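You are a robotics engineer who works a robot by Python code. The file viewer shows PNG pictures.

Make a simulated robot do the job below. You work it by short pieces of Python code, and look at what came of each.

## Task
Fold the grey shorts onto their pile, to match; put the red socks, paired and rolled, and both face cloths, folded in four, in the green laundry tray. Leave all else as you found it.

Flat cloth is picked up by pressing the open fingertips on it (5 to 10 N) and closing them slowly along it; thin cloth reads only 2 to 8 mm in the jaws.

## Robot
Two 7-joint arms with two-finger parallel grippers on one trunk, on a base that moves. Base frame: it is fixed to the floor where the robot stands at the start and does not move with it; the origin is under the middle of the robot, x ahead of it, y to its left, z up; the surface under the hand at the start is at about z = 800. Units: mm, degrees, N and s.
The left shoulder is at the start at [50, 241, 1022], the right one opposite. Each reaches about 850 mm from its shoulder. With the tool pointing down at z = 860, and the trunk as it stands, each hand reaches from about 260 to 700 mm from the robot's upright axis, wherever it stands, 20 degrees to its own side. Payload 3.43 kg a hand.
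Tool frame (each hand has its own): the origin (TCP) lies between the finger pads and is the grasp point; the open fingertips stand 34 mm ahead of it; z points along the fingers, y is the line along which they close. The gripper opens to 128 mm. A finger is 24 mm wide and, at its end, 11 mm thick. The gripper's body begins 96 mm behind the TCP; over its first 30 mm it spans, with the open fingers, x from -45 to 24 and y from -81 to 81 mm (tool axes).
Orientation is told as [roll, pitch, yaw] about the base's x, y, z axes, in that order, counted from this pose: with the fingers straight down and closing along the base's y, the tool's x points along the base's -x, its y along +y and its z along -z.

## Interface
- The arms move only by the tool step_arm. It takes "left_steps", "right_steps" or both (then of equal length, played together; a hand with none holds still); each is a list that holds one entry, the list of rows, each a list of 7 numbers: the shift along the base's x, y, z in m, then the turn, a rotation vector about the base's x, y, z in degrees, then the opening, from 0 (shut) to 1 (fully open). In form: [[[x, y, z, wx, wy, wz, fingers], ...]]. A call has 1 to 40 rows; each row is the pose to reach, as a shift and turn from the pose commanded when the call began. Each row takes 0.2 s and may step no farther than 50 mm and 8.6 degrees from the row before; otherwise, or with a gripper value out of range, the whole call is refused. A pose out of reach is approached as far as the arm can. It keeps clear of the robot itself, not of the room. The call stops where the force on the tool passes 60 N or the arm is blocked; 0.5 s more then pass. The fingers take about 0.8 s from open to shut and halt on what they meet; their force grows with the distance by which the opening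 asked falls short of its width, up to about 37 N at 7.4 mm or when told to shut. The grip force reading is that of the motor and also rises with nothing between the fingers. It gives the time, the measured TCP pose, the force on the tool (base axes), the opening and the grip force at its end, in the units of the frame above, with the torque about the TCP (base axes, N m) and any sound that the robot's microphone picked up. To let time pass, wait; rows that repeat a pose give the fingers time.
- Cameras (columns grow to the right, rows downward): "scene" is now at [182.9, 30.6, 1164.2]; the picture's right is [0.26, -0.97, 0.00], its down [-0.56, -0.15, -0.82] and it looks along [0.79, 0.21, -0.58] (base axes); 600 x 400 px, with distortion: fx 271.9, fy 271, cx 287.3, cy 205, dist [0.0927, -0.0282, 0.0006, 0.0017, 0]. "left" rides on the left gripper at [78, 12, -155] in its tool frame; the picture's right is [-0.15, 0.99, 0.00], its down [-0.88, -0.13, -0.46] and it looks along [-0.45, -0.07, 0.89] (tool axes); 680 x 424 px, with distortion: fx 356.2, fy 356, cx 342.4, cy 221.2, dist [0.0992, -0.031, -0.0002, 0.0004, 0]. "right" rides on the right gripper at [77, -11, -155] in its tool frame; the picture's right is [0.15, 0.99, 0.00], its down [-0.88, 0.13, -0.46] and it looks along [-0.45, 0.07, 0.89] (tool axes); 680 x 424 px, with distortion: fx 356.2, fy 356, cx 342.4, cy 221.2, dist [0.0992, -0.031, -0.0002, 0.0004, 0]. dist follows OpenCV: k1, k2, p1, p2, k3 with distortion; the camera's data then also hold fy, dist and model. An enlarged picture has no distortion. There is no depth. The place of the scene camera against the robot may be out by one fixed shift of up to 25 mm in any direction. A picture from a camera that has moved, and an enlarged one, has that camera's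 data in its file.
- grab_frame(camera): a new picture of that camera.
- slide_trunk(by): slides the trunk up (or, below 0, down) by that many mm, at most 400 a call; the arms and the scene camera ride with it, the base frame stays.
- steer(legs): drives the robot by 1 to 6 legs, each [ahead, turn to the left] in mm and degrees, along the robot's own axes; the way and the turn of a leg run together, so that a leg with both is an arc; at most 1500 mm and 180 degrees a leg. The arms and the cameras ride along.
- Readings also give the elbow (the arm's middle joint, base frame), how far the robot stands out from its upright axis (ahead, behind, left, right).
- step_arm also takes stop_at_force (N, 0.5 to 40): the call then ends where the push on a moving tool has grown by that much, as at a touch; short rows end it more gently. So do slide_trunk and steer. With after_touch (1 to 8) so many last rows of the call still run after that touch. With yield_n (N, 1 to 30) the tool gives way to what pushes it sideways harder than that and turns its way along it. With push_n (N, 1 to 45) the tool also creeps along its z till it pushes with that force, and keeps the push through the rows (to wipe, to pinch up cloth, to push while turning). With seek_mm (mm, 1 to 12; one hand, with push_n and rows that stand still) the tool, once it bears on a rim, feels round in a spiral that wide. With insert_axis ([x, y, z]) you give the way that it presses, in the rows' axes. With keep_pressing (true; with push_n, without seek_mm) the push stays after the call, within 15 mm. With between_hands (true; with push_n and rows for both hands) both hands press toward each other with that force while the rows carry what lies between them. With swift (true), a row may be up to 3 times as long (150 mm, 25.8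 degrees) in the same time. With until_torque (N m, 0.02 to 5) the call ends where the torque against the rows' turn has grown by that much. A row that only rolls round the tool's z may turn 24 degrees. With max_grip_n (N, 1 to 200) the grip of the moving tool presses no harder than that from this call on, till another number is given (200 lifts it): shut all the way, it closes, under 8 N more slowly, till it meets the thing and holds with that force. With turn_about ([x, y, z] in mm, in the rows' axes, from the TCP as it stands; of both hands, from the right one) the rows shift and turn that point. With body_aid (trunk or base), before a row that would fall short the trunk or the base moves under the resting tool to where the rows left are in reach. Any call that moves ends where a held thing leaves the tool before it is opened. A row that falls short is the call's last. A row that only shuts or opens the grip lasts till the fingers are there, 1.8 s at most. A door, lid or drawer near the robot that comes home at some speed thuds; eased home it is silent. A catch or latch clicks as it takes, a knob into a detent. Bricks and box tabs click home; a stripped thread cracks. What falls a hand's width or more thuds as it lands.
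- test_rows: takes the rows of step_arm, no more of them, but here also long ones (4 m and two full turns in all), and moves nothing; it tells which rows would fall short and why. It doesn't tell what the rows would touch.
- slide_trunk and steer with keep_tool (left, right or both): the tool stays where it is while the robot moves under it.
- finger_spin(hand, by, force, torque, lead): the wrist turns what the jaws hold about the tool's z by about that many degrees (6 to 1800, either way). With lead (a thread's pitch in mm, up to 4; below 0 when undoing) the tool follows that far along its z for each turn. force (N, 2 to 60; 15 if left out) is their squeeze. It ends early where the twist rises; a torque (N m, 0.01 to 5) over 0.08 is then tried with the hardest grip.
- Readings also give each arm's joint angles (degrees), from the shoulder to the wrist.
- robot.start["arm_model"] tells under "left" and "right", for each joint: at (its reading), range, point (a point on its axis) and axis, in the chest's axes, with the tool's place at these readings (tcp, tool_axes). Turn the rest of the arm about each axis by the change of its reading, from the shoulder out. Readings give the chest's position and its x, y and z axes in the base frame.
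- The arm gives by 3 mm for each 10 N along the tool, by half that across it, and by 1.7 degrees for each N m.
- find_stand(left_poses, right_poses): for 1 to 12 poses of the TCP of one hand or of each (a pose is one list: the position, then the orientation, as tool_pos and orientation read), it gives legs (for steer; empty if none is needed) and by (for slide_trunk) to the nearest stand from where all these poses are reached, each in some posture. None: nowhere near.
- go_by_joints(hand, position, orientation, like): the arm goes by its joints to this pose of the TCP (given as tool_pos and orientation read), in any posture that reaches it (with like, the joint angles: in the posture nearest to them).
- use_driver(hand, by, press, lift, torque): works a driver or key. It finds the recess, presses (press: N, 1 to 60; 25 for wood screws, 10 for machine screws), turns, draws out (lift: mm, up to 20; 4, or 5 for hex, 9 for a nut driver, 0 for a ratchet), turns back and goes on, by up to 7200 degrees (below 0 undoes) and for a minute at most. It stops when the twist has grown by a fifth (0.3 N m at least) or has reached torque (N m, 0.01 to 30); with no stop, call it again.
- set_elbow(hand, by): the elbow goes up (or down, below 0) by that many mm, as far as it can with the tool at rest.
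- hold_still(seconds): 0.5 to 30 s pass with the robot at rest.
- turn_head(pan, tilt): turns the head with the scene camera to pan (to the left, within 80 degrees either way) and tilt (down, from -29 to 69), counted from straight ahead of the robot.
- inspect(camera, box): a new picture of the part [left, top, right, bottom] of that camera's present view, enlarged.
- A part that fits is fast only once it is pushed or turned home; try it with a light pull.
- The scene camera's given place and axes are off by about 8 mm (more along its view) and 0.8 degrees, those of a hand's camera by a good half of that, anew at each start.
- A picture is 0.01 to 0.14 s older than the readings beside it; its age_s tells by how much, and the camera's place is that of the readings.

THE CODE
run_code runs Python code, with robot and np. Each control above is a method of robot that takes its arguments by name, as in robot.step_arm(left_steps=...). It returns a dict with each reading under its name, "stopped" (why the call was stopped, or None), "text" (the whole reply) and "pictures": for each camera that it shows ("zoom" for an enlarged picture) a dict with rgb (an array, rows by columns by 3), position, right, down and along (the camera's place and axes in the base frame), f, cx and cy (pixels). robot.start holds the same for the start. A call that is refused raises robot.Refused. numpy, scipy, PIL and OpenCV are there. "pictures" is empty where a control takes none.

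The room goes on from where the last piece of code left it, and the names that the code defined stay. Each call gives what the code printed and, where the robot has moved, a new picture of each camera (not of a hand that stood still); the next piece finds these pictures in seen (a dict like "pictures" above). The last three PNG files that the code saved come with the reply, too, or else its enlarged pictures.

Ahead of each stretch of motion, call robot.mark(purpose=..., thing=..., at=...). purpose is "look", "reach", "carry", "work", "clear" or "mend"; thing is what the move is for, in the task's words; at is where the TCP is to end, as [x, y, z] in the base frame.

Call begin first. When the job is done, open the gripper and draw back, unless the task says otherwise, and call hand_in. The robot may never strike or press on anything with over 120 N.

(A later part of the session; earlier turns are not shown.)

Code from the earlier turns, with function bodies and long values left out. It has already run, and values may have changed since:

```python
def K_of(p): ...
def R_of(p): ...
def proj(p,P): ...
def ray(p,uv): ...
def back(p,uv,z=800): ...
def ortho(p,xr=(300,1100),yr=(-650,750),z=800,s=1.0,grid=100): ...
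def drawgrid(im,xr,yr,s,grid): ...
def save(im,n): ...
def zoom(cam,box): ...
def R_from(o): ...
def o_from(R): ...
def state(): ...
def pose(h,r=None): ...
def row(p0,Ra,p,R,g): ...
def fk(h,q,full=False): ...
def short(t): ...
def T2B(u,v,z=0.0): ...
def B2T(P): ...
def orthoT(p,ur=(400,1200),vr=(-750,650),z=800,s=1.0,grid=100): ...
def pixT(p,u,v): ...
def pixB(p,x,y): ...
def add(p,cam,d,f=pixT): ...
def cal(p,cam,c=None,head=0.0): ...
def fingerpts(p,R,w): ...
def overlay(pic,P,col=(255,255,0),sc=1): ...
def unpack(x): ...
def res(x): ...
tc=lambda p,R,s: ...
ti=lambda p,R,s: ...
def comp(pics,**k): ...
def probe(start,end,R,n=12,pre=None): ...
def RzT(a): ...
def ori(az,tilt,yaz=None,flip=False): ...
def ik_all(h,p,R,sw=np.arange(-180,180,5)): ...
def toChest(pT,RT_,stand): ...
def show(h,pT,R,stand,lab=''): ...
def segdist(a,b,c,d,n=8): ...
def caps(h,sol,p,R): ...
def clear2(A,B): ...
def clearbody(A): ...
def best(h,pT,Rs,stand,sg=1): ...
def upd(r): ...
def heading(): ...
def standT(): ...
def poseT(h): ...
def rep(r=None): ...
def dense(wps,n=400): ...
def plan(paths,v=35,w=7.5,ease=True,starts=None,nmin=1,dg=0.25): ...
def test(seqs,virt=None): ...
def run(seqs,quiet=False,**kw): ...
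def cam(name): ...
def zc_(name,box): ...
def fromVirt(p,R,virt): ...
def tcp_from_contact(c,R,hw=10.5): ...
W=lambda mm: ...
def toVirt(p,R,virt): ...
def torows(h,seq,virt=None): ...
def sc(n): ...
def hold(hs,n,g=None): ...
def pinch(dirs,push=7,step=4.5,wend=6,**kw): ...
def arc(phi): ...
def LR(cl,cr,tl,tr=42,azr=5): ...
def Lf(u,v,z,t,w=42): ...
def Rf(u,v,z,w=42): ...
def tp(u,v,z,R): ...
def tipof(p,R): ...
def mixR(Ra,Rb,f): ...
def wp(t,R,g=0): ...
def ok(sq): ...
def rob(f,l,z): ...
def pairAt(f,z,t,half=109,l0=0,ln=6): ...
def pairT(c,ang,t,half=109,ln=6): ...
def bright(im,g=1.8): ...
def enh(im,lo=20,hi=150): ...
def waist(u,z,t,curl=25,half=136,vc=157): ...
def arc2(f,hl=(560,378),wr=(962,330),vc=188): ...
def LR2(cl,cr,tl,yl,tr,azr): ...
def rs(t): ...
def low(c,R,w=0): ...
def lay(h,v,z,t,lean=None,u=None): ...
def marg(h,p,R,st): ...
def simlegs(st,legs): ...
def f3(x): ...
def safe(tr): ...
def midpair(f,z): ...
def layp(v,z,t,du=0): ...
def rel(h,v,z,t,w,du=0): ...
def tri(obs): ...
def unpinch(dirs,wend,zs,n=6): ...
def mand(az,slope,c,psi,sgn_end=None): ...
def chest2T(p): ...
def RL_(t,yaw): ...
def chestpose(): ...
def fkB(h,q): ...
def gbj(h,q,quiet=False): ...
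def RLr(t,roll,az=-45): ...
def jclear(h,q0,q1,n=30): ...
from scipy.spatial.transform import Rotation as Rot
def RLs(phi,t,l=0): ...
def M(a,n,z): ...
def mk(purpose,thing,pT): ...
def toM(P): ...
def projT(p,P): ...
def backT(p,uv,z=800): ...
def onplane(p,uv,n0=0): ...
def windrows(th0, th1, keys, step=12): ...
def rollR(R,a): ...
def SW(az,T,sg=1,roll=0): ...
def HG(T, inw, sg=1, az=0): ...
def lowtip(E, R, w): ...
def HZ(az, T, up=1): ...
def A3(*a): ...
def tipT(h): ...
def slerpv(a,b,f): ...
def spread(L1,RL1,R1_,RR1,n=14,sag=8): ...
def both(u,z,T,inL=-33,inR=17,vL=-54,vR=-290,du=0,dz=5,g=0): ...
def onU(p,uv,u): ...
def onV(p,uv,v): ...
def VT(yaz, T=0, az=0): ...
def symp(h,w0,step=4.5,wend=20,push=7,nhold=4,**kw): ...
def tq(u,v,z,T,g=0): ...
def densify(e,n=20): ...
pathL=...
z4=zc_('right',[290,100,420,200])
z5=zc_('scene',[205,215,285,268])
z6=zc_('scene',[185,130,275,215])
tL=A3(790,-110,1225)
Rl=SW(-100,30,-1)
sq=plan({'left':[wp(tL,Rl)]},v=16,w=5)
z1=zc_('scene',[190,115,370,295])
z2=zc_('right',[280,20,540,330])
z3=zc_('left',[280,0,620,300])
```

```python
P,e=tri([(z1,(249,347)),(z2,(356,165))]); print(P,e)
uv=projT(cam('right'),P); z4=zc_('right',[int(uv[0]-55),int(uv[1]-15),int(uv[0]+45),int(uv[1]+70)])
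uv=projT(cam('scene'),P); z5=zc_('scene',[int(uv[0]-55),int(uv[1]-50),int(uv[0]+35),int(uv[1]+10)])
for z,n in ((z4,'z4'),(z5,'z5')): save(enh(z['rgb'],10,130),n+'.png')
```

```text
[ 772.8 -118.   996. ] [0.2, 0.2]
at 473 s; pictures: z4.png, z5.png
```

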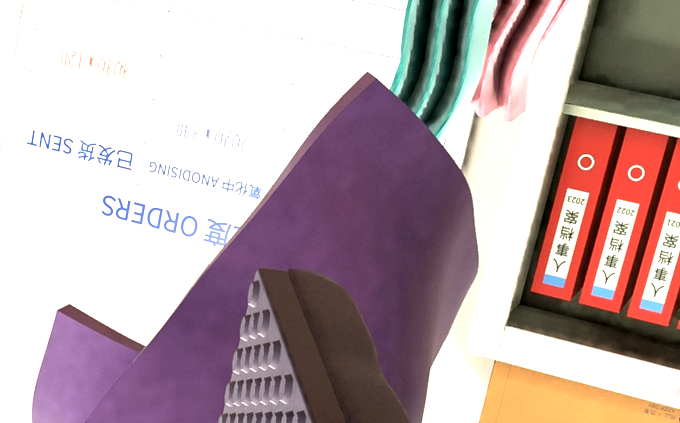

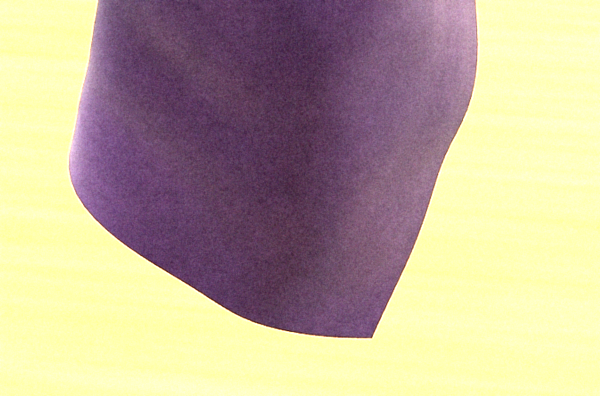

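```python
def match(pa,ea,pb,eb,zr):
    Eb=densify(np.array(eb,float)); out=[]
    for uv in ea:
        Ps=np.array([backT(pa,uv,z) for z in np.arange(*zr,1.0)]); Q=np.array([projT(pb,P) for P in Ps])
        d=np.linalg.norm(Q[:,None]-Eb[None],axis=2).min(1); i=d.argmin(); out.append(Ps[i]); print(uv,np.round(Ps[i]),round(d[i],1))
    return np.array(out)
C,e=tri([(z5,(373,337)),(z4,(375,80))]); C=np.array(C); print(C,e)
E1=match(z5,[(387,305),(400,275),(425,215),(440,165)],z4,[(375,80),(330,125),(290,175),(255,215),(200,280),(145,345)],(985,1080))
E2=match(z5,[(335,337),(300,335),(245,318),(190,285)],z4,[(375,78),(420,118),(465,175),(478,260),(440,340)],(985,1060))
d1=E1[1]-C; d2=E2[1]-C; nn=np.cross(d1,d2); nn/=np.linalg.norm(nn); print(d1,d2,nn,np.degrees(np.arccos(d1@d2/np.linalg.norm(d1)/np.linalg.norm(d2))))
```

```text
[ 771.3 -118.8  996.5] [0.0, 0.0]
(387, 305) [ 776. -122. 1004.] 1.2
(400, 275) [ 780. -125. 1012.] 1.1
(425, 215) [ 788. -131. 1027.] 2.1
(440, 165) [ 793. -135. 1040.] 1.8
(335, 337) [ 745. -116. 1023.] 0.2
(300, 335) [ 757. -103. 1010.] 0.6
(245, 318) [ 756.  -89. 1015.] 1.2
(190, 285) [ 751.  -77. 1030.] 0.4
[ 8.29569444 -6.56498588 15.5       ] [-14.58941397  15.73280889  13.5       ] [-0.69925964 -0.71112535  0.07305267] 91.81472772152944
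at 473 s; pictures: none, as the robot has not moved
```

```python
tipL=tipT('left'); tL=A3(752,-135,1280); Rl=SW(-112,30,-1)
Cp=tL+RzT(-11.5)@(C-tipL); print(Cp)
R1=HZ(104,108,-1); hh=A3(np.cos(np.radians(123)),np.sin(np.radians(123)),0)
gp=Cp+12*hh+A3(0,0,21)
pre=gp-62*R1[:,2]
sq=plan({'left':[wp(tL,Rl)],'right':[wp(pre,R1,W(56))]},v=18,w=5)
print(test(sq)); 
full=plan({'right':[wp(pre,R1,W(56)),wp(gp,R1,W(30))]}); print(test(full))
show('right',*wp(gp,R1)[:2],standT()); show('left',*wp(tL,Rl)[:2],standT())
```

```text
[ 732.02163468 -139.83598572 1051.91496909]
every row is in reach
every row is in reach
 right sw -30 140 best 80 [ 66.  13. -85.  53.   6.  74.  69.] m 36 elb [ 332. -289. -122.]
 right sw -30 140 best 30 [ 47.   2. -37.  53. 136. -81. -90.] m 25 elb [ 289. -241. -198.]
 left sw 90 120 best 110 [ 130.   19. -112.   38.  -28.  111. -166.] m 4 elb [283. 326. 187.]
 left sw 90 120 best 110 [ 130.   19. -112.   38.  152. -111.   14.] m 4 elb [283. 326. 187.]
at 473 s; pictures: scene
```

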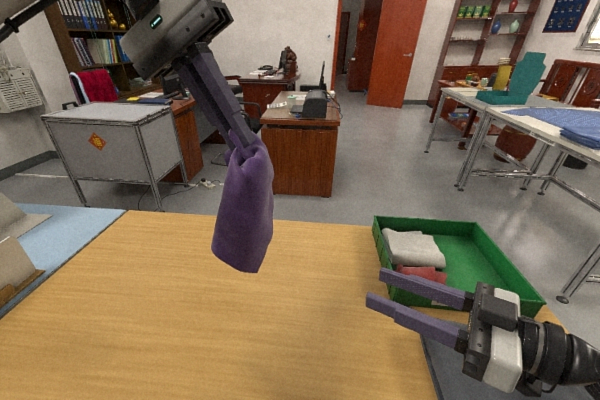

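```python
assert ok(sq)
mk('reach','purple face cloth',wp(gp,R1)[0])
r=run(sq)
upd(robot.hold_still(seconds=0.6))
uv=projT(cam('right'),Cp); z4=zc_('right',[int(uv[0]-75),int(uv[1]-30),int(uv[0]+75),int(uv[1]+110)])
uv=projT(cam('scene'),Cp); z5=zc_('scene',[int(uv[0]-55),int(uv[1]-55),int(uv[0]+65),int(uv[1]+25)])
for z,n in ((z4,'z4'),(z5,'z5')): save(enh(z['rgb'],10,170),n+'.png'); print(projT(z,Cp))
```

```text
t=476.1 stand=[ 239.1 -219.6   -5.   169.4]
  left tcp [ 758.5 -119.3 1309.5] tip [ 752.3 -135.1 1280.1] tilt 30 az -112 yaz 68 F [ 1.6  0.1 -0.8] w 8.5 gf 27.4 q [123, 21, -89, 38, -46, 115, -160]
  right tcp [ 746.9 -219.  1043.8] tip [ 739.  -187.6 1054.2] tilt 108 az 104 yaz -166 F [-2.8  1.2  1.9] w 54.7 gf 0.0 q [48, 4, -31, 46, 133, -91, -91]
  TEXT: ["left joints allow a turn about the tool's z of: [10.0, -350.0]", "right joints allow a turn about the tool's z of: [270.0, -80.0]"]
[341.29842335  90.8154617 ]
[276.88251053 276.32893115]
at 477 s; pictures: scene, right, left, z4.png, z5.png
```

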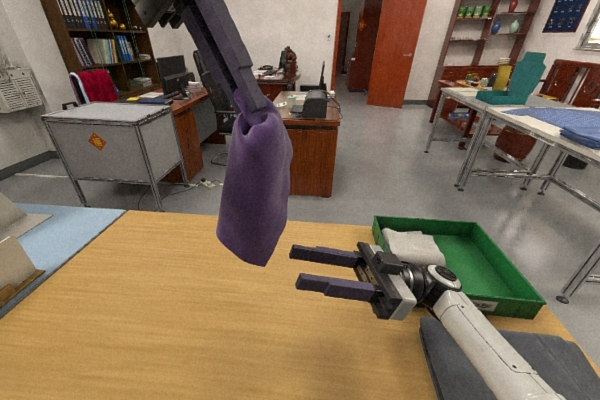

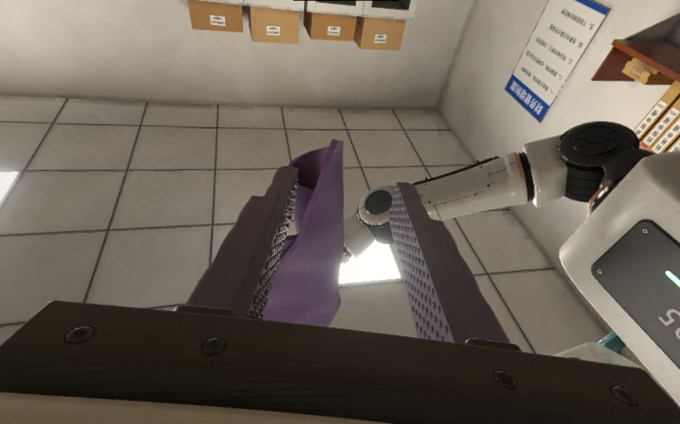

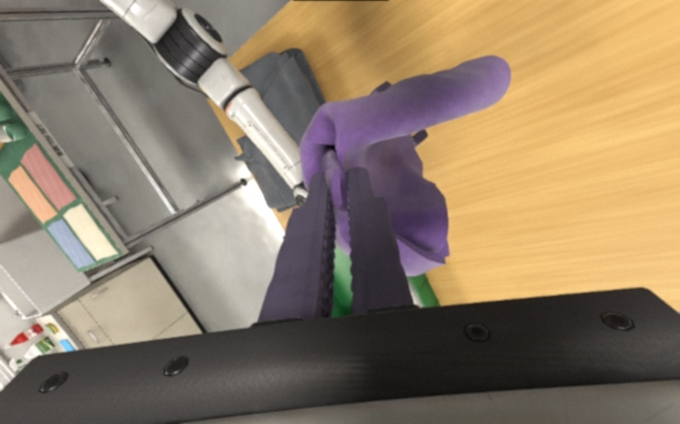

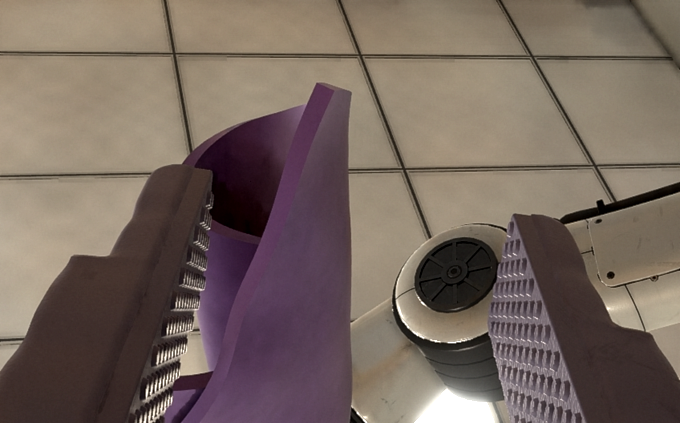

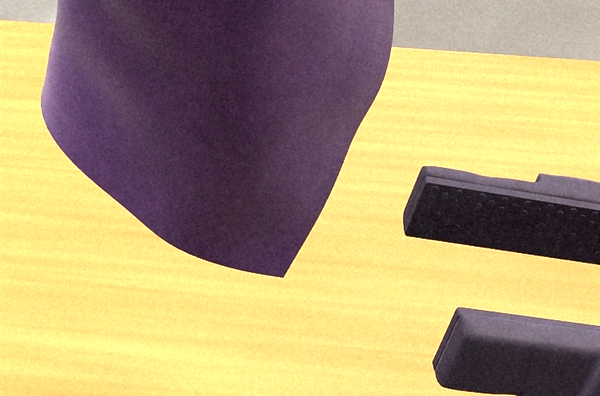

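```python
C2,e=tri([(z5,(283,277)),(z4,(327,86))]); C2=np.array(C2); print(C2,e)
gp=C2+13*hh+A3(0,0,21)
sq=plan({'right':[wp(gp,R1,W(38))]},v=14,w=4,dg=0.1)
sq['right']+=[wp(gp,R1,W(w)) for w in (26,15)]+[wp(gp,R1,0.0)]*2
assert ok(sq)
r=run(sq,max_grip_n=200)
uv=projT(cam('scene'),Cp); z5=zc_('scene',[int(uv[0]-55),int(uv[1]-55),int(uv[0]+65),int(uv[1]+25)]); save(enh(z5['rgb'],10,170),'z5.png')
```

```text
[ 735.4 -141.2 1049.3] [0.6, 0.6]
t=479.7 stand=[ 239.1 -219.6   -5.   170. ]
  left tcp [ 758.5 -119.3 1309.4] tip [ 752.3 -135.1 1280. ] tilt 30 az -112 yaz 68 F [ 1.3  0.  -0.9] w 8.5 gf 27.8 q [123, 21, -89, 39, -46, 115, -160]
  right tcp [ 736.1 -161.5 1059. ] tip [ 728.4 -130.2 1069.7] tilt 108 az 104 yaz -166 F [-3.5  0.2  1.5] w 2.8 gf 36.9 q [47, 0, -34, 51, 133, -83, -91]
  TEXT: ["right joints allow a turn about the tool's z of: [270.0, -80.0]"]
at 480 s; pictures: scene, right, z5.png
```

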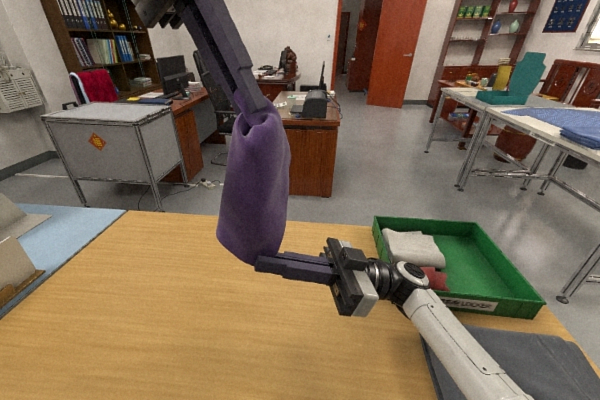

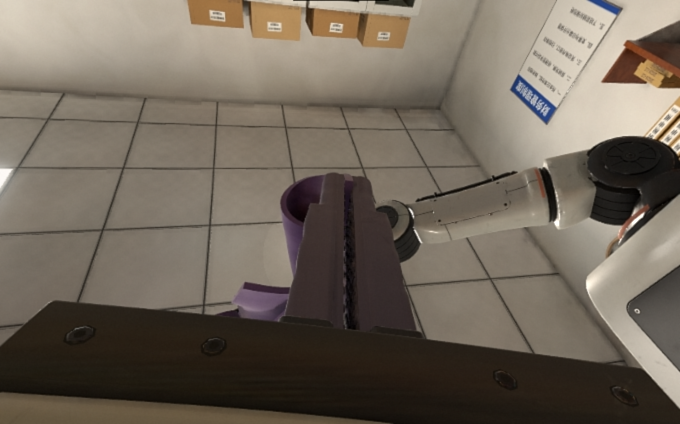

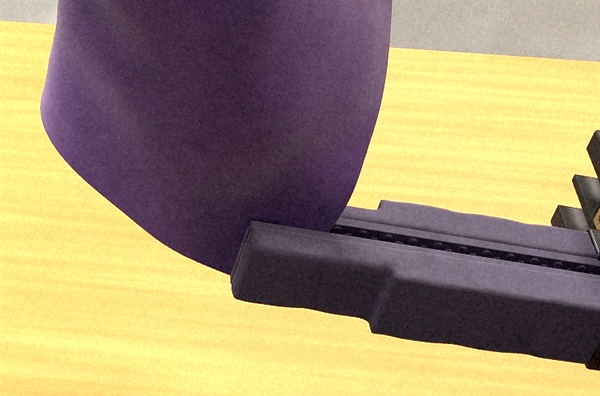

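```python
Rr=SW(22,34,-1); Rl1=HG(25,-50,-1,az=-10)
sq=spread(A3(800,-85,1125),Rl1,A3(828,-255,1240),Rr,n=22,sag=25)
last=sq['left'][-1]
R2=HZ(-62,86,1)
rel=[wp(A3(800,-85,1125),Rl1,W(36)),wp(A3(790,-45,1140),Rl1,W(50)),wp(A3(770,-25,1090),mixR(Rl1,R2,0.6),W(56)),wp(A3(750,-50,1015),R2,W(56))]
s2=plan({'left':rel[:1]},dg=0.12,ease=False,starts={'left':last})
s3=plan({'left':rel[1:]},v=24,w=7,starts={'left':rel[0]})
full={'left':sq['left']+s2['left']+s3['left']}; full['right']=sq['right']+[sq['right'][-1]]*(len(full['left'])-len(sq['right']))
print(len(full['left']),test({h:full[h][:40] for h in full}))
mind=min(np.linalg.norm(a[0]-b[0]) for a,b in zip(full['left'],full['right'])); print(mind)
print([round(np.degrees(Rot.from_matrix(b[1]@a[1].T).magnitude()),1) for a,b in zip(sq['right'][:-1],sq['right'][1:])])
show('right',*sq['right'][-1][:2],standT()); show('left',*rel[-1][:2],standT())
```

```text
37 every row is in reach
234.60617674690803
[np.float64(3.3), np.float64(3.9), np.float64(4.4), np.float64(4.8), np.float64(5.3), np.float64(5.6), np.float64(5.9), np.float64(6.2), np.float64(6.3), np.float64(6.4), np.float64(6.4), np.float64(6.3), np.float64(6.2), np.float64(5.9), np.float64(5.6), np.float64(5.3), np.float64(4.8), np.float64(4.4), np.float64(3.9), np.float64(3.3), np.float64(2.8)]
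 right sw 40 160 best 110 [128.  13. -96.  70. -74.  76. 122.] m 36 elb [ 294. -291.  185.]
 right sw 40 160 best 110 [128.  13. -96.  70. 106. -76. -58.] m 36 elb [ 294. -291.  185.]
 left sw -20 160 best 20 [  3.  21.  23. 108. -81.  76. -60.] m 36 elb [  86.  361. -284.]
 left sw -20 160 best 20 [  3.  21.  23. 108.  99. -76. 120.] m 36 elb [  86.  361. -284.]
at 480 s; pictures: scene
```

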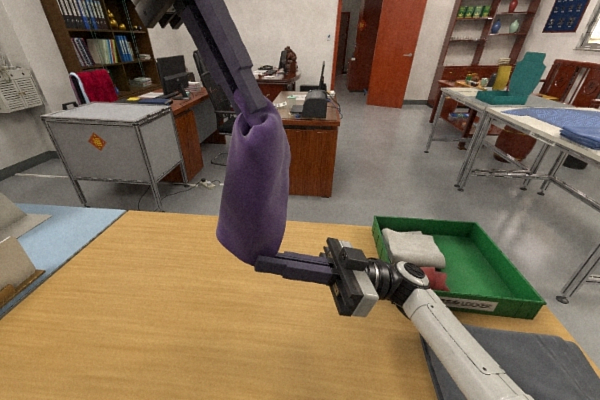

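```python
assert ok(full)
mk('work','purple face cloth',sq['right'][-1][0])
r=run(full)
upd(robot.hold_still(seconds=1.0))
r=upd(robot.turn_head(pan=3,tilt=30))
ps=cam('scene'); pr=cam('right'); pl=cam('left')
save(ps['rgb'],'s.png')
```

```text
t=487.7 stand=[ 239.1 -219.6   -5.   169.2]
  left tcp [ 734.3  -19.9 1017.1] tip [ 750.4  -49.8 1014.6] tilt 86 az -62 yaz -152 F [-1.8 -1.   2.8] w 56.4 gf 0.1 q [73, 83, -101, 108, 21, 36, -131]
  right tcp [ 810.  -262.7 1268.7] tip [ 827.7 -255.7 1240.5] tilt 34 az 22 yaz -158 F [-1.1  0.4 -1.6] w 2.8 gf 37.6 q [108, 9, -63, 70, 77, -96, -57]
  TEXT: ["left joints allow a turn about the tool's z of: [40.0, -310.0]", "right joints allow a turn about the tool's z of: [240.0, -110.0]"]
at 491 s; pictures: scene, right, left, s.png
```

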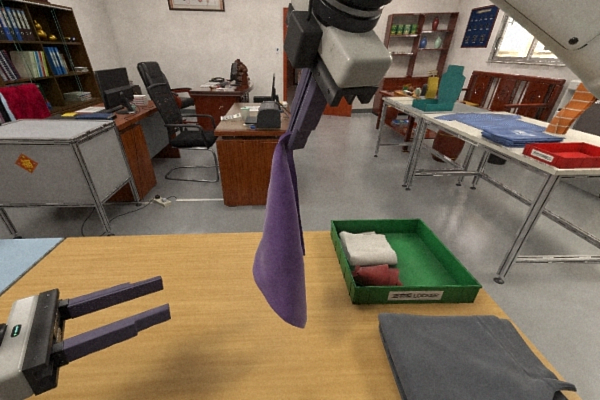

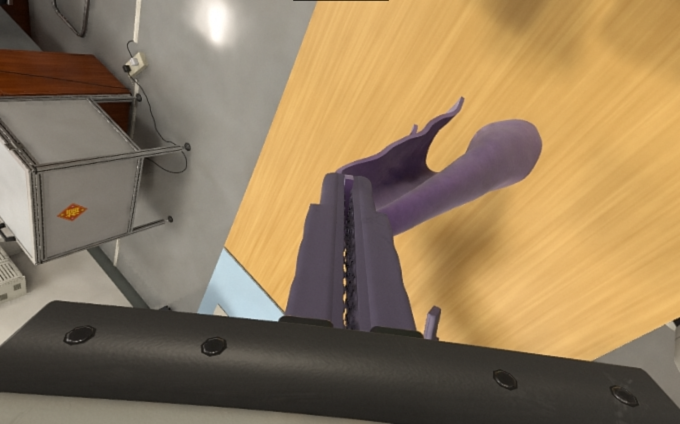

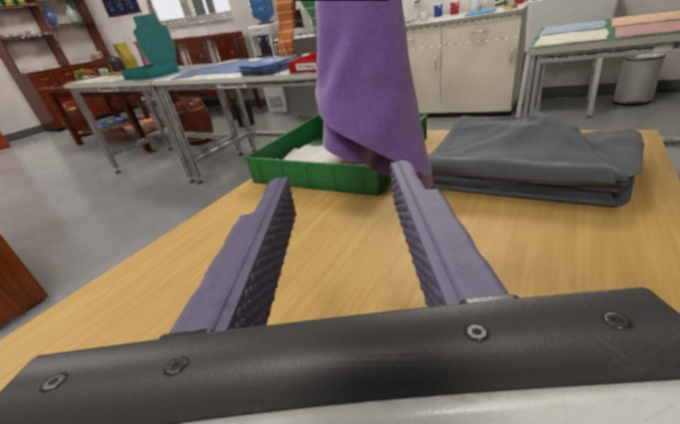

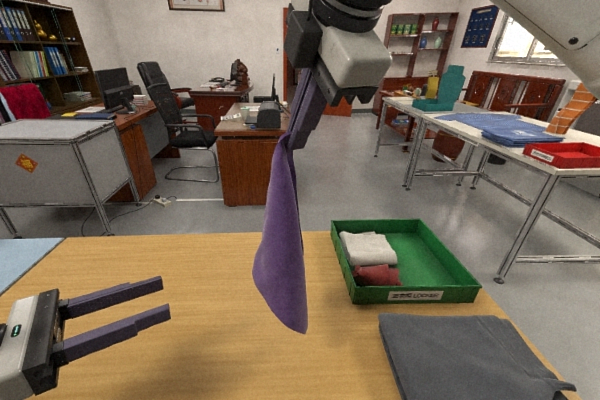

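```python
z1=zc_('scene',[215,120,365,345]); z2=zc_('right',[320,70,570,260]); z3=zc_('left',[280,0,480,210])
for z,n in ((z1,'z1'),(z2,'z2'),(z3,'z3')): save(enh(z['rgb'],10,170),n+'.png')
```

```text
at 493 s; pictures: z1.png, z2.png, z3.png
```

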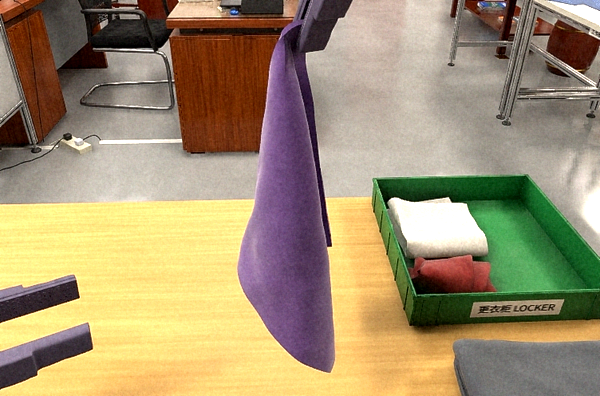

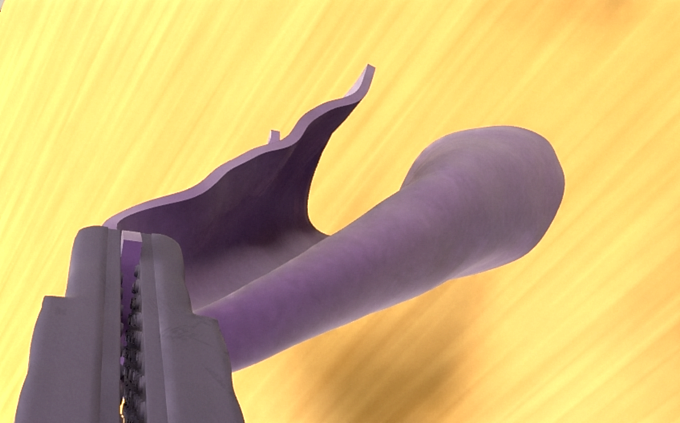

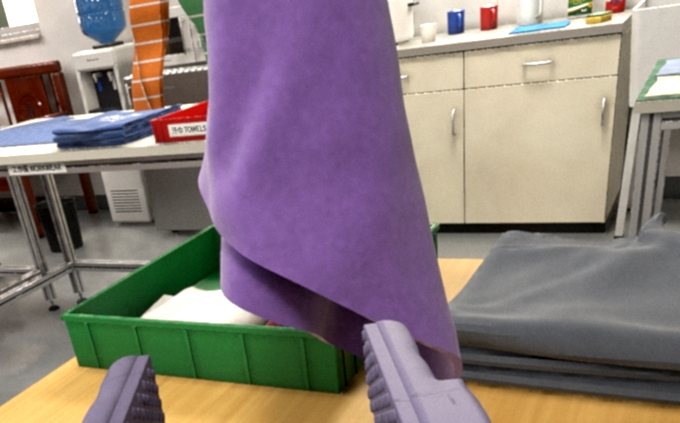

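```python
tR=tipT('right')
for k,o in {'e2c':[(z1,(329,246)),(z2,(372,67))],'bottom':[(z1,(332,372)),(z3,(462,368))],'left':[(z1,(238,268)),(z3,(212,222))],'left2':[(z1,(238,268)),(z3,(200,185))],'near':[(z1,(325,370)),(z2,(560,170))]}.items():
    P,e=tri(o); print(k,P,e,np.round(np.array(P)-tR),np.round(np.linalg.norm(P-tR)))
z4=zc_('left',[300,70,400,170]); save(enh(z4['rgb'],10,200),'z4.png')
z5=zc_('scene',[240,225,320,340]); save(enh(z5['rgb'],10,170),'z5.png')
```

```text
e2c [ 858.3 -281.8  991.8] [5.1, 5.1] [  31.  -26. -249.] 252.0
bottom [ 759.8 -282.6  901.7] [1.4, 1.4] [ -68.  -27. -339.] 347.0
left [ 832.  -180.4 1007.9] [18.1, 18.1] [   4.   75. -233.] 245.0
left2 [ 827.7 -178.7 1020.5] [24.9, 24.9] [   0.   77. -220.] 233.0
near [ 761.  -274.3  902. ] [1.0, 1.0] [ -67.  -19. -339.] 346.0
at 496 s; pictures: z4.png, z5.png
```

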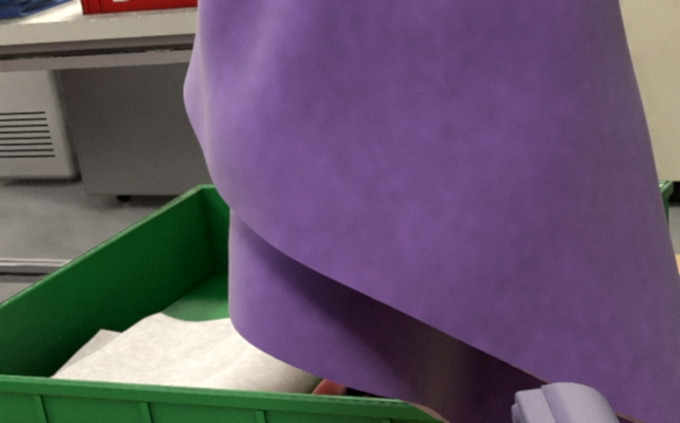

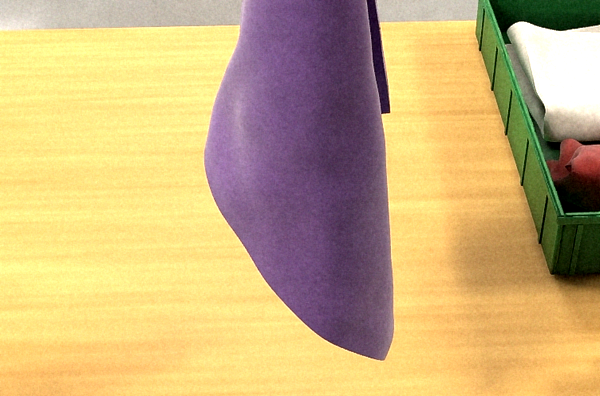

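```python
Rr=SW(102,32,-1); tR2=A3(765,-235,1235)
R2=HZ(-90,88,1)
sq=plan({'right':[wp(tR2,Rr)],'left':[wp(A3(725,-85,1010),R2,W(56))]},v=16,w=5)
print(test(sq)); show('right',*wp(tR2,Rr)[:2],standT())
assert ok(sq)
mk('work','purple face cloth',wp(tR2,Rr)[0])
r=run(sq)
upd(robot.hold_still(seconds=1.0))
z1=zc_('scene',[200,130,370,360]); z3=zc_('left',[230,0,470,230])
for z,n in ((z1,'z1'),(z3,'z3')): save(enh(z['rgb'],10,170),n+'.png')
```

```text
every row is in reach
 right sw 50 150 best 130 [ 126.   -1. -122.   30.  -14.   99.   17.] m 16 elb [ 308. -221.  172.]
 right sw 50 120 best 110 [ 121.    1. -103.   30.  148. -101. -158.] m 14 elb [ 318. -229.  156.]
t=501.2 stand=[ 239.1 -219.6   -5.   169.3]
  left tcp [ 724.7  -51.5 1011.3] tip [ 724.6  -85.5 1010.4] tilt 88 az -90 yaz 180 F [-0.1  0.3  2.1] w 56.4 gf 0.1 q [78, 65, -106, 83, 8, 68, -119]
  right tcp [ 769.3 -252.6 1263.8] tip [ 765.6 -235.  1235. ] tilt 32 az 102 yaz -78 F [-2.2  0.3  0.4] w 2.8 gf 37.4 q [108, -2, -51, 29, 98, -112, -150]
  TEXT: ["left joints allow a turn about the tool's z of: [60.0, -300.0]", "right joints allow a turn about the tool's z of: [320.0, -20.0]"]
at 502 s; pictures: scene, right, left, z1.png, z3.png
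```

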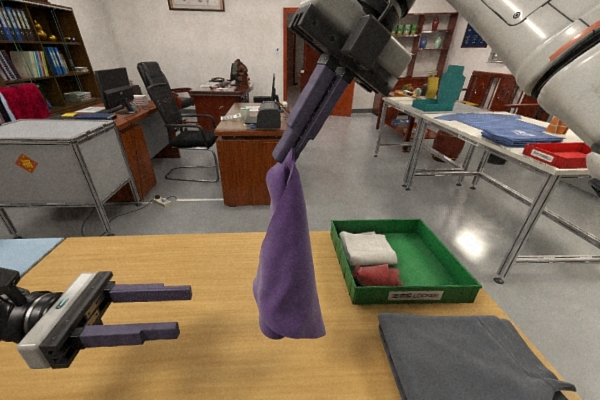

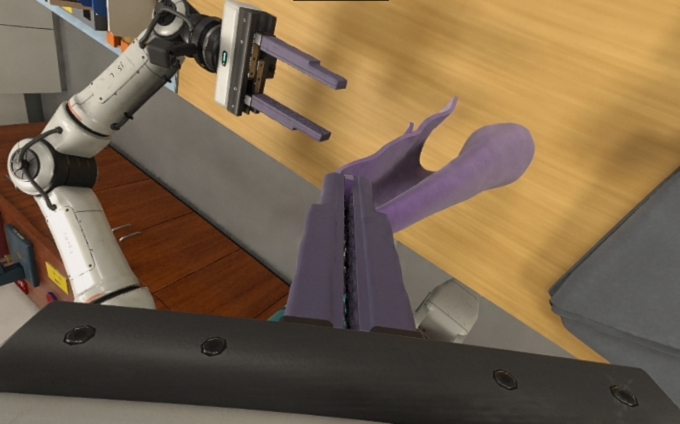

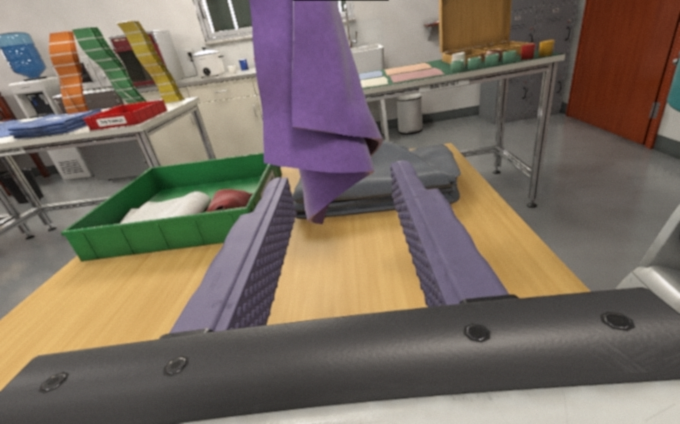

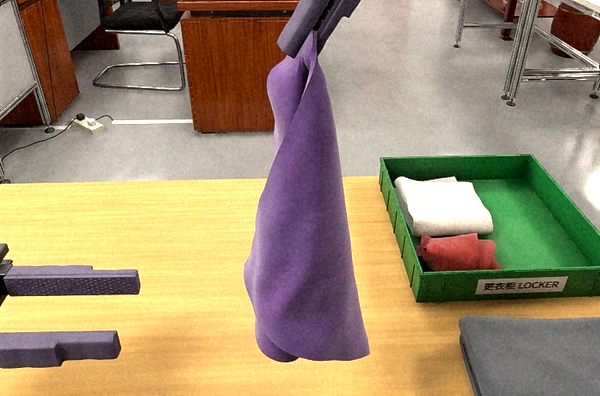

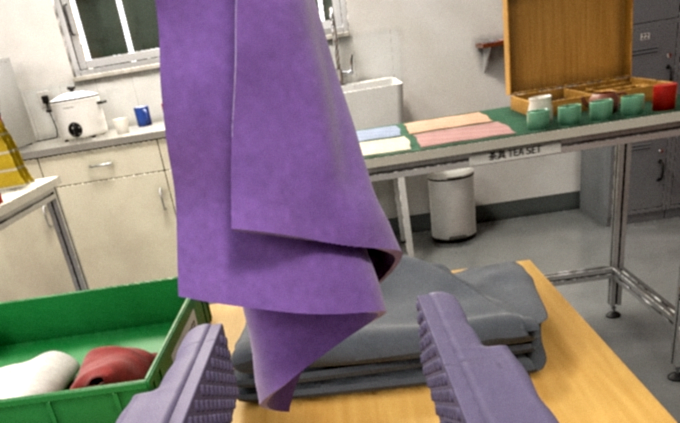

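```python
print(np.round(RLs(12,0,32)-poseT('right')[1],2))
Rr=RLs(-30,50,22); tR2=A3(850,-290,1235)
R2=HZ(-60,88,1)
sq=plan({'right':[wp(tR2,Rr)],'left':[wp(A3(735,-70,1010),R2,W(56))]},v=14,w=5)
print(test(sq)); show('right',*wp(tR2,Rr)[:2],standT())
assert ok(sq)
mk('work','purple face cloth',wp(tR2,Rr)[0])
r=run(sq)
upd(robot.hold_still(seconds=1.0))
z1=zc_('scene',[220,130,390,340]); z3=zc_('left',[230,0,470,230])
for z,n in ((z1,'z1'),(z3,'z3')): save(enh(z['rgb'],10,170),n+'.png')
```

```text
[[ 0.  0.  0.]
 [ 0.  0.  0.]
 [ 0. -0. -0.]]
every row is in reach
 right sw 60 160 best 120 [ 129.    9. -101.   85. -104.   82.  112.] m 32 elb [ 293. -269.  191.]
 right sw 60 160 best 120 [ 129.    9. -101.   85.   76.  -82.  -68.] m 32 elb [ 293. -269.  191.]
t=506.2 stand=[ 239.1 -219.6   -5.   169.8]
  left tcp [ 718.1  -40.6 1011.1] tip [ 735.1  -70.  1010. ] tilt 88 az -60 yaz -150 F [-1.5  1.1  1.2] w 56.4 gf 0.0 q [66, 83, -99, 113, 33, 33, -145]
  right tcp [ 822.9 -283.4 1255.2] tip [ 849.6 -289.5 1235. ] tilt 54 az -13 yaz -120 F [-1.   0.4 -1. ] w 2.8 gf 36.5 q [110, 8, -77, 85, 54, -100, -76]
  TEXT: ["left joints allow a turn about the tool's z of: [30.0, -320.0]", "right joints allow a turn about the tool's z of: [270.0, -100.0]"]
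at 507 s; pictures: scene, right, left, z1.png, z3.png
```

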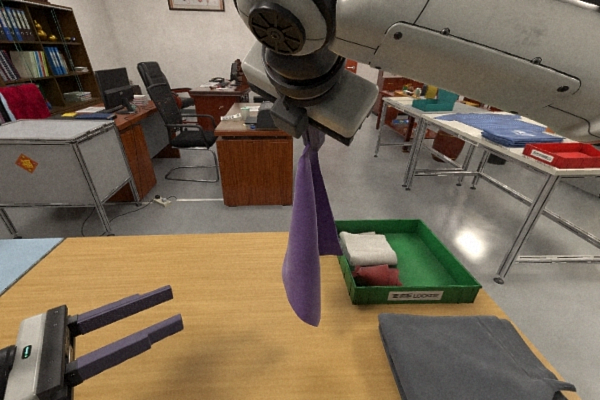

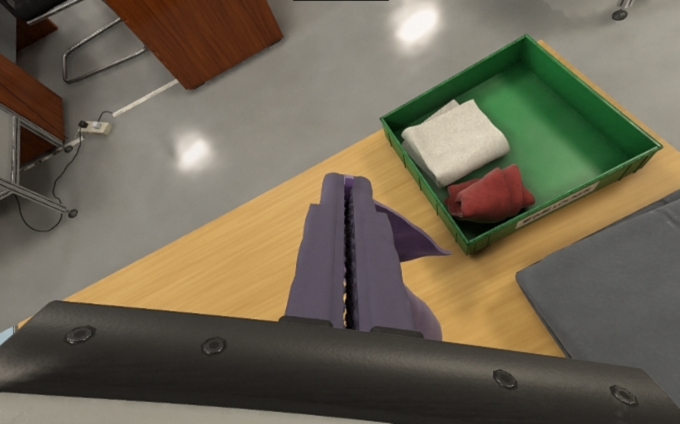

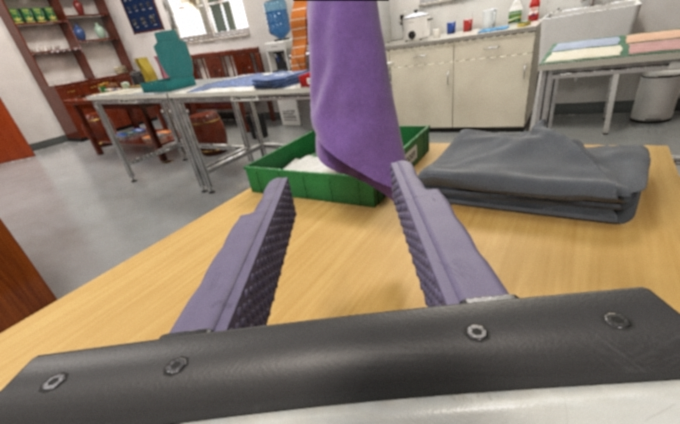

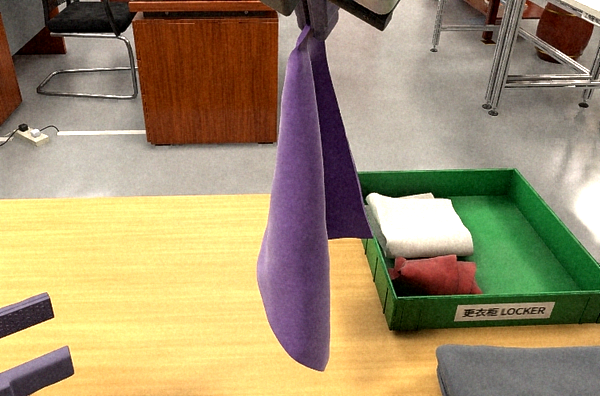

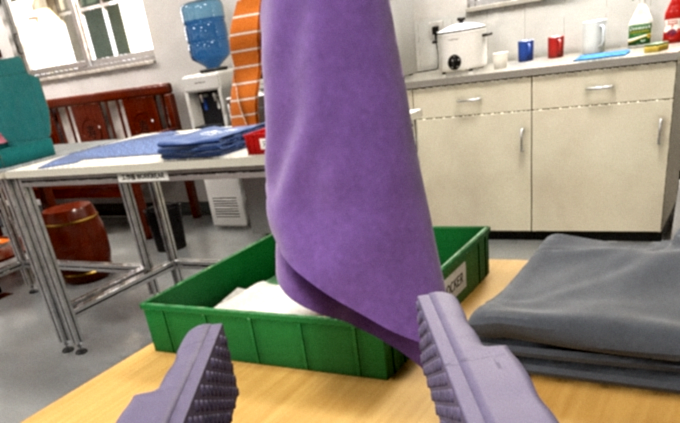

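```python
st=standT()
for phi,l,tip in [(-166,30,(800,-290,1215)),(-180,25,(780,-300,1200)),(-190,25,(760,-320,1190))]:
    Rr=RLs(phi,0,l); show('right',*wp(A3(*tip),Rr)[:2],st,'phi %d'%phi)
    pathR=[wp(A3(830,-290,1225),RLs(-90,22,30)),wp(A3(*tip),Rr),
           wp(A3(800,-260,1150),RLs(-225,15,5)),wp(A3(800,-230,1085),HG(15,55,1)),wp(A3(915,-220,930),HG(30,58,1)),wp(A3(825,-220,826),SW(72,52,1))]
    sq=plan({'right':pathR},v=48,w=8.4,ease=False); print(len(sq['right']),test({'right':sq['right'][:40]}))
print(np.round(RLs(-270,55,-15)-HG(15,55,1),2))
for p in pathR[2:]: show('right',p[0],p[1],st)
```

```text
phi -166 right none
41 right hand would fall short: row 9, 10, 11, 12, 13, 14, 15, 16, 17, 18, 19, 20, 21, 22, 23, 24, 25, 26, 27, 28, 29, 30, 31, 32, 33, 34, 35, 36, 37, 38, 39, 40 (row 9: the arm would meet the robot's body; short by 2.0 mm and 7.0 degrees; another posture of the arm reaches the last pose; with body_aid the robot looks for a place from which the rows are in reach)
phi -180 right none
41 right hand would fall short: row 9, 10, 11, 12, 13, 14, 15, 16, 17, 18, 19, 20, 21, 22, 23, 24, 25, 26, 27, 28, 29, 30, 31, 32, 33, 34, 35, 36, 37, 38, 39, 40 (row 9: the arm would meet the robot's body; short by 3.0 mm and 7.0 degrees; another posture of the arm reaches the last pose; with body_aid the robot looks for a place from which the rows are in reach)
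phi -190 right none
41 right hand would fall short: row 9, 10, 11, 12, 13, 14, 15, 16, 17, 18, 19, 20, 21, 22, 23, 24, 25, 26, 27, 28, 29, 30, 31, 32, 33, 34, 35, 36, 37, 38, 39, 40 (row 9: the arm would meet the robot's body; short by 4.0 mm and 6.0 degrees; another posture of the arm reaches the last pose; with body_aid the robot looks for a place from which the rows are in reach)
[[-0.  0. -0.]
 [ 0.  0.  0.]
 [ 0.  0.  0.]]
 right none
 right sw -10 140 best 90 [ 95.  33. -89.  80. -46.  51. -69.] m 56 elb [ 321. -391.   22.]
 right sw -10 140 best 70 [ 80.  30. -66.  80. 114. -62. 119.] m 50 elb [ 325. -380.  -40.]
 right sw -30 140 best 80 [  74.   11.  -81.   36.  -41.   53. -115.] m 34 elb [ 346. -283.  -83.]
 right sw -30 140 best 70 [ 71.  11. -71.  36. 128. -55.  67.] m 34 elb [ 343. -279.  -96.]
 right sw -30 140 best 60 [  53.   20.  -62.   66.  -86.   49. -145.] m 27 elb [ 293. -331. -172.]
 right sw -30 140 best 80 [ 64.  23. -83.  66. 113. -39.  32.] m 46 elb [ 314. -346. -126.]
at 507 s; pictures: scene
```

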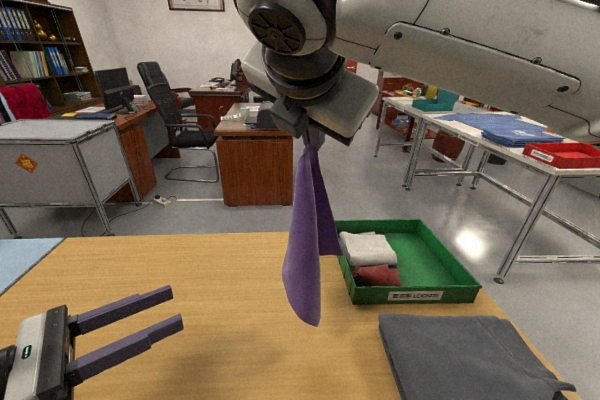

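```python
def DIR(az,T,phi):
    # tool pointing az with tilt T; its x axis is where a vertical tool with x at azimuth phi gets by the shortest tilt
    R0=RLs(phi,0,0); ax=A3(np.sin(np.radians(az)),-np.cos(np.radians(az)),0)
    return Rot.from_rotvec(np.radians(T)*ax).as_matrix()@R0
print(DIR(0,30,0)[:,2])
for tip in [(720,-330,1160),(760,-330,1160),(760,-400,1160),(720,-330,1200)]:
    for az,T in [(0,0),(0,12),(-20,20),(20,20)]:
        R=DIR(az,T,-170); show('right',*wp(A3(*tip),R)[:2],st,str((tip,az,T)))
```

```text
[ 0.5        0.        -0.8660254]
((720, -330, 1160), 0, 0) right sw 90 160 best 130 [ 135.   10. -119.   68.  -43.   93. -148.] m 22 elb [ 276. -279.  210.]
((720, -330, 1160), 0, 0) right sw 90 160 best 130 [ 135.   10. -119.   68.  137.  -93.   32.] m 22 elb [ 276. -279.  210.]
((720, -330, 1160), 0, 12) right sw 80 160 best 130 [ 140.   17. -117.   85.  -51.   81. -139.] m 30 elb [ 251. -312.  226.]
((720, -330, 1160), 0, 12) right sw 80 160 best 130 [ 140.   17. -117.   85.  129.  -81.   41.] m 30 elb [ 251. -312.  226.]
((720, -330, 1160), -20, 20) right sw 90 160 best 130 [ 140.   15. -113.   90.  -62.   82. -130.] m 30 elb [ 251. -306.  228.]
((720, -330, 1160), -20, 20) right sw 90 160 best 130 [ 140.   15. -113.   90.  118.  -82.   50.] m 30 elb [ 251. -306.  228.]
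((720, -330, 1160), 20, 20) right sw 70 160 best 110 [ 130.   28. -100.   96.  -68.   81. -129.] m 34 elb [ 269. -372.  177.]
((720, -330, 1160), 20, 20) right sw 70 160 best 110 [ 130.   28. -100.   96.  112.  -81.   51.] m 34 elb [ 269. -372.  177.]
((760, -330, 1160), 0, 0) right sw 90 160 best 130 [ 130.    4. -120.   53.  -44.   96. -154.] m 18 elb [ 295. -248.  191.]
((760, -330, 1160), 0, 0) right sw 90 160 best 130 [ 130.    4. -120.   53.  136.  -96.   26.] m 19 elb [ 295. -248.  191.]
((760, -330, 1160), 0, 12) right sw 80 160 best 120 [ 131.   15. -109.   74.  -60.   87. -141.] m 28 elb [ 286. -302.  193.]
((760, -330, 1160), 0, 12) right sw 80 160 best 130 [ 136.   12. -118.   74.  128.  -82.   36.] m 29 elb [ 269. -290.  214.]
((760, -330, 1160), -20, 20) right sw 80 160 best 130 [ 137.   12. -115.   81.  -62.   82. -136.] m 32 elb [ 267. -287.  218.]
((760, -330, 1160), -20, 20) right sw 80 160 best 130 [ 137.   12. -115.   81.  118.  -82.   44.] m 32 elb [ 267. -287.  218.]
((760, -330, 1160), 20, 20) right sw 60 150 best 120 [ 134.   23. -112.   86.  -61.   75. -138.] m 34 elb [ 265. -344.  199.]
((760, -330, 1160), 20, 20) right sw 60 150 best 120 [ 134.   23. -112.   86.  119.  -75.   42.] m 35 elb [ 265. -344.  199.]
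((760, -400, 1160), 0, 0) right sw 90 150 best 120 [ 128.   15. -115.   59.  -52.   99. -157.] m 15 elb [ 294. -305.  181.]
((760, -400, 1160), 0, 0) right sw 90 150 best 130 [ 133.   13. -125.   59.  136.  -95.   20.] m 20 elb [ 283. -294.  198.]
((760, -400, 1160), 0, 12) right sw 80 150 best 120 [ 134.   23. -115.   78.  -58.   85. -148.] m 24 elb [ 265. -348.  197.]
((760, -400, 1160), 0, 12) right sw 80 150 best 120 [ 134.   23. -115.   78.  122.  -85.   32.] m 30 elb [ 265. -348.  197.]
((760, -400, 1160), -20, 20) right sw 80 150 best 120 [ 135.   24. -112.   86.  -69.   85. -139.] m 30 elb [ 263. -348.  200.]
((760, -400, 1160), -20, 20) right sw 80 150 best 120 [ 135.   24. -112.   86.  111.  -85.   41.] m 30 elb [ 263. -348.  200.]
((760, -400, 1160), 20, 20) right sw 60 140 best 110 [ 132.   34. -108.   89.  -65.   79. -143.] m 29 elb [ 255. -397.  174.]
((760, -400, 1160), 20, 20) right sw 60 140 best 110 [ 132.   34. -108.   89.  115.  -79.   37.] m 36 elb [ 255. -397.  174.]
((720, -330, 1200), 0, 0) right sw 100 160 best 140 [ 140.    5. -127.   60.  -34.   96. -154.] m 18 elb [ 257. -254.  232.]
((720, -330, 1200), 0, 0) right sw 100 160 best 140 [ 140.    5. -127.   60.  146.  -96.   26.] m 18 elb [ 257. -254.  232.]
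((720, -330, 1200), 0, 12) right sw 90 160 best 130 [ 142.   15. -116.   78.  -49.   86. -142.] m 28 elb [ 244. -304.  234.]
((720, -330, 1200), 0, 12) right sw 90 160 best 130 [ 142.   15. -116.   78.  131.  -86.   38.] m 28 elb [ 244. -304.  234.]
((720, -330, 1200), -20, 20) right sw 90 160 best 130 [ 142.   14. -111.   84.  -59.   87. -134.] m 28 elb [ 243. -300.  237.]
((720, -330, 1200), -20, 20) right sw 90 160 best 130 [ 142.   14. -111.   84.  121.  -87.   46.] m 28 elb [ 243. -300.  237.]
((720, -330, 1200), 20, 20) right sw 70 160 best 120 [ 140.   25. -109.   90.  -57.   79. -135.] m 30 elb [ 241. -355.  217.]
((720, -330, 1200), 20, 20) right sw 70 160 best 120 [ 140.   25. -109.   90.  123.  -79.   45.] m 30 elb [ 241. -355.  217.]
at 507 s; pictures: none, as the robot has not moved
```

```python
def tst(h,path,**k):
    sq=plan({h:path},v=48,w=8.5,ease=False,**k); n=len(sq[h]); idx=np.unique(np.round(np.linspace(0,n-1,min(n,40))).astype(int))
    t=test({h:[sq[h][i] for i in idx]}); return n,t[:260]
for tip,az,T,phi in [((770,-330,1175),-30,20,-170),((770,-370,1175),-35,22,-170),((770,-330,1175),-10,18,-180),((790,-330,1175),-20,22,-185)]:
    Rr=DIR(az,T,phi)
    pathR=[wp(A3(820,-320,1205),DIR(-15,36,-95)),wp(A3(*tip),Rr),wp(A3(790,-280,1130),DIR(40,28,-225)),wp(A3(800,-230,1085),HG(15,55,1)),wp(A3(915,-220,930),HG(30,58,1)),wp(A3(825,-220,826),SW(72,52,1))]
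    print(tip,az,T,phi,tst('right',pathR))
    c=A3(*tip)+RzT(phi+68)@A3(31,-26,-249); laz=-112+(phi+68)+180
    Rl=HZ(laz,88,1)
    pathL=[wp(c-45*Rl[:,2],Rl),wp(c+22*Rl[:,2]+A3(0,0,12),Rl),wp(A3(800,10,1085),HG(20,-20,-1)),wp(A3(915,25,930),HG(32,-20,-1)),wp(A3(825,25,826),HG(42,-25,-1))]
    print('   ',np.round(c),laz,tst('left',pathL))
```

```text
(770, -330, 1175) -30 20 -170 (41, 'every row is in reach')
    [ 738. -355.  926.] -34 (26, 'left hand would fall short: row 15, 16, 17, 18, 19, 20, 21, 22, 23, 24, 25, 26 (row 15: joint 3, 7 at its end (1 is at the shoulder); short by 25.0 mm and 4.0 degrees; another posture of the arm reaches the last pose; with body_aid the robot looks for a place ')
(770, -370, 1175) -35 22 -170 (41, 'every row is in reach')
    [ 738. -395.  926.] -34 (27, 'left hand would fall short: row 16, 17, 18, 19, 20, 21, 22, 23, 24, 25, 26, 27 (row 16: joint 3, 7 at its end (1 is at the shoulder); short by 21.0 mm and 3.0 degrees; another posture of the arm reaches the last pose; with body_aid the robot looks for a place ')
(770, -330, 1175) -10 18 -180 (41, 'every row is in reach')
    [ 734. -349.  926.] -44 (25, 'left hand would fall short: row 14, 15, 16, 17, 18, 19, 20, 21, 22, 23, 24, 25 (row 14: joint 3, 7 at its end (1 is at the shoulder); short by 37.0 mm and 5.0 degrees; another posture of the arm reaches the last pose; with body_aid the robot looks for a place ')
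(790, -330, 1175) -20 22 -185 (41, 'every row is in reach')
    [ 753. -346.  926.] -49 (25, 'left hand would fall short: row 13, 14, 15, 16, 17, 18, 19, 20, 21, 22, 23, 24, 25 (row 13: joint 3, 7 at its end (1 is at the shoulder); short by 13.0 mm and 2.0 degrees; another posture of the arm reaches the last pose; with body_aid the robot looks for a pl')
at 507 s; pictures: scene
```

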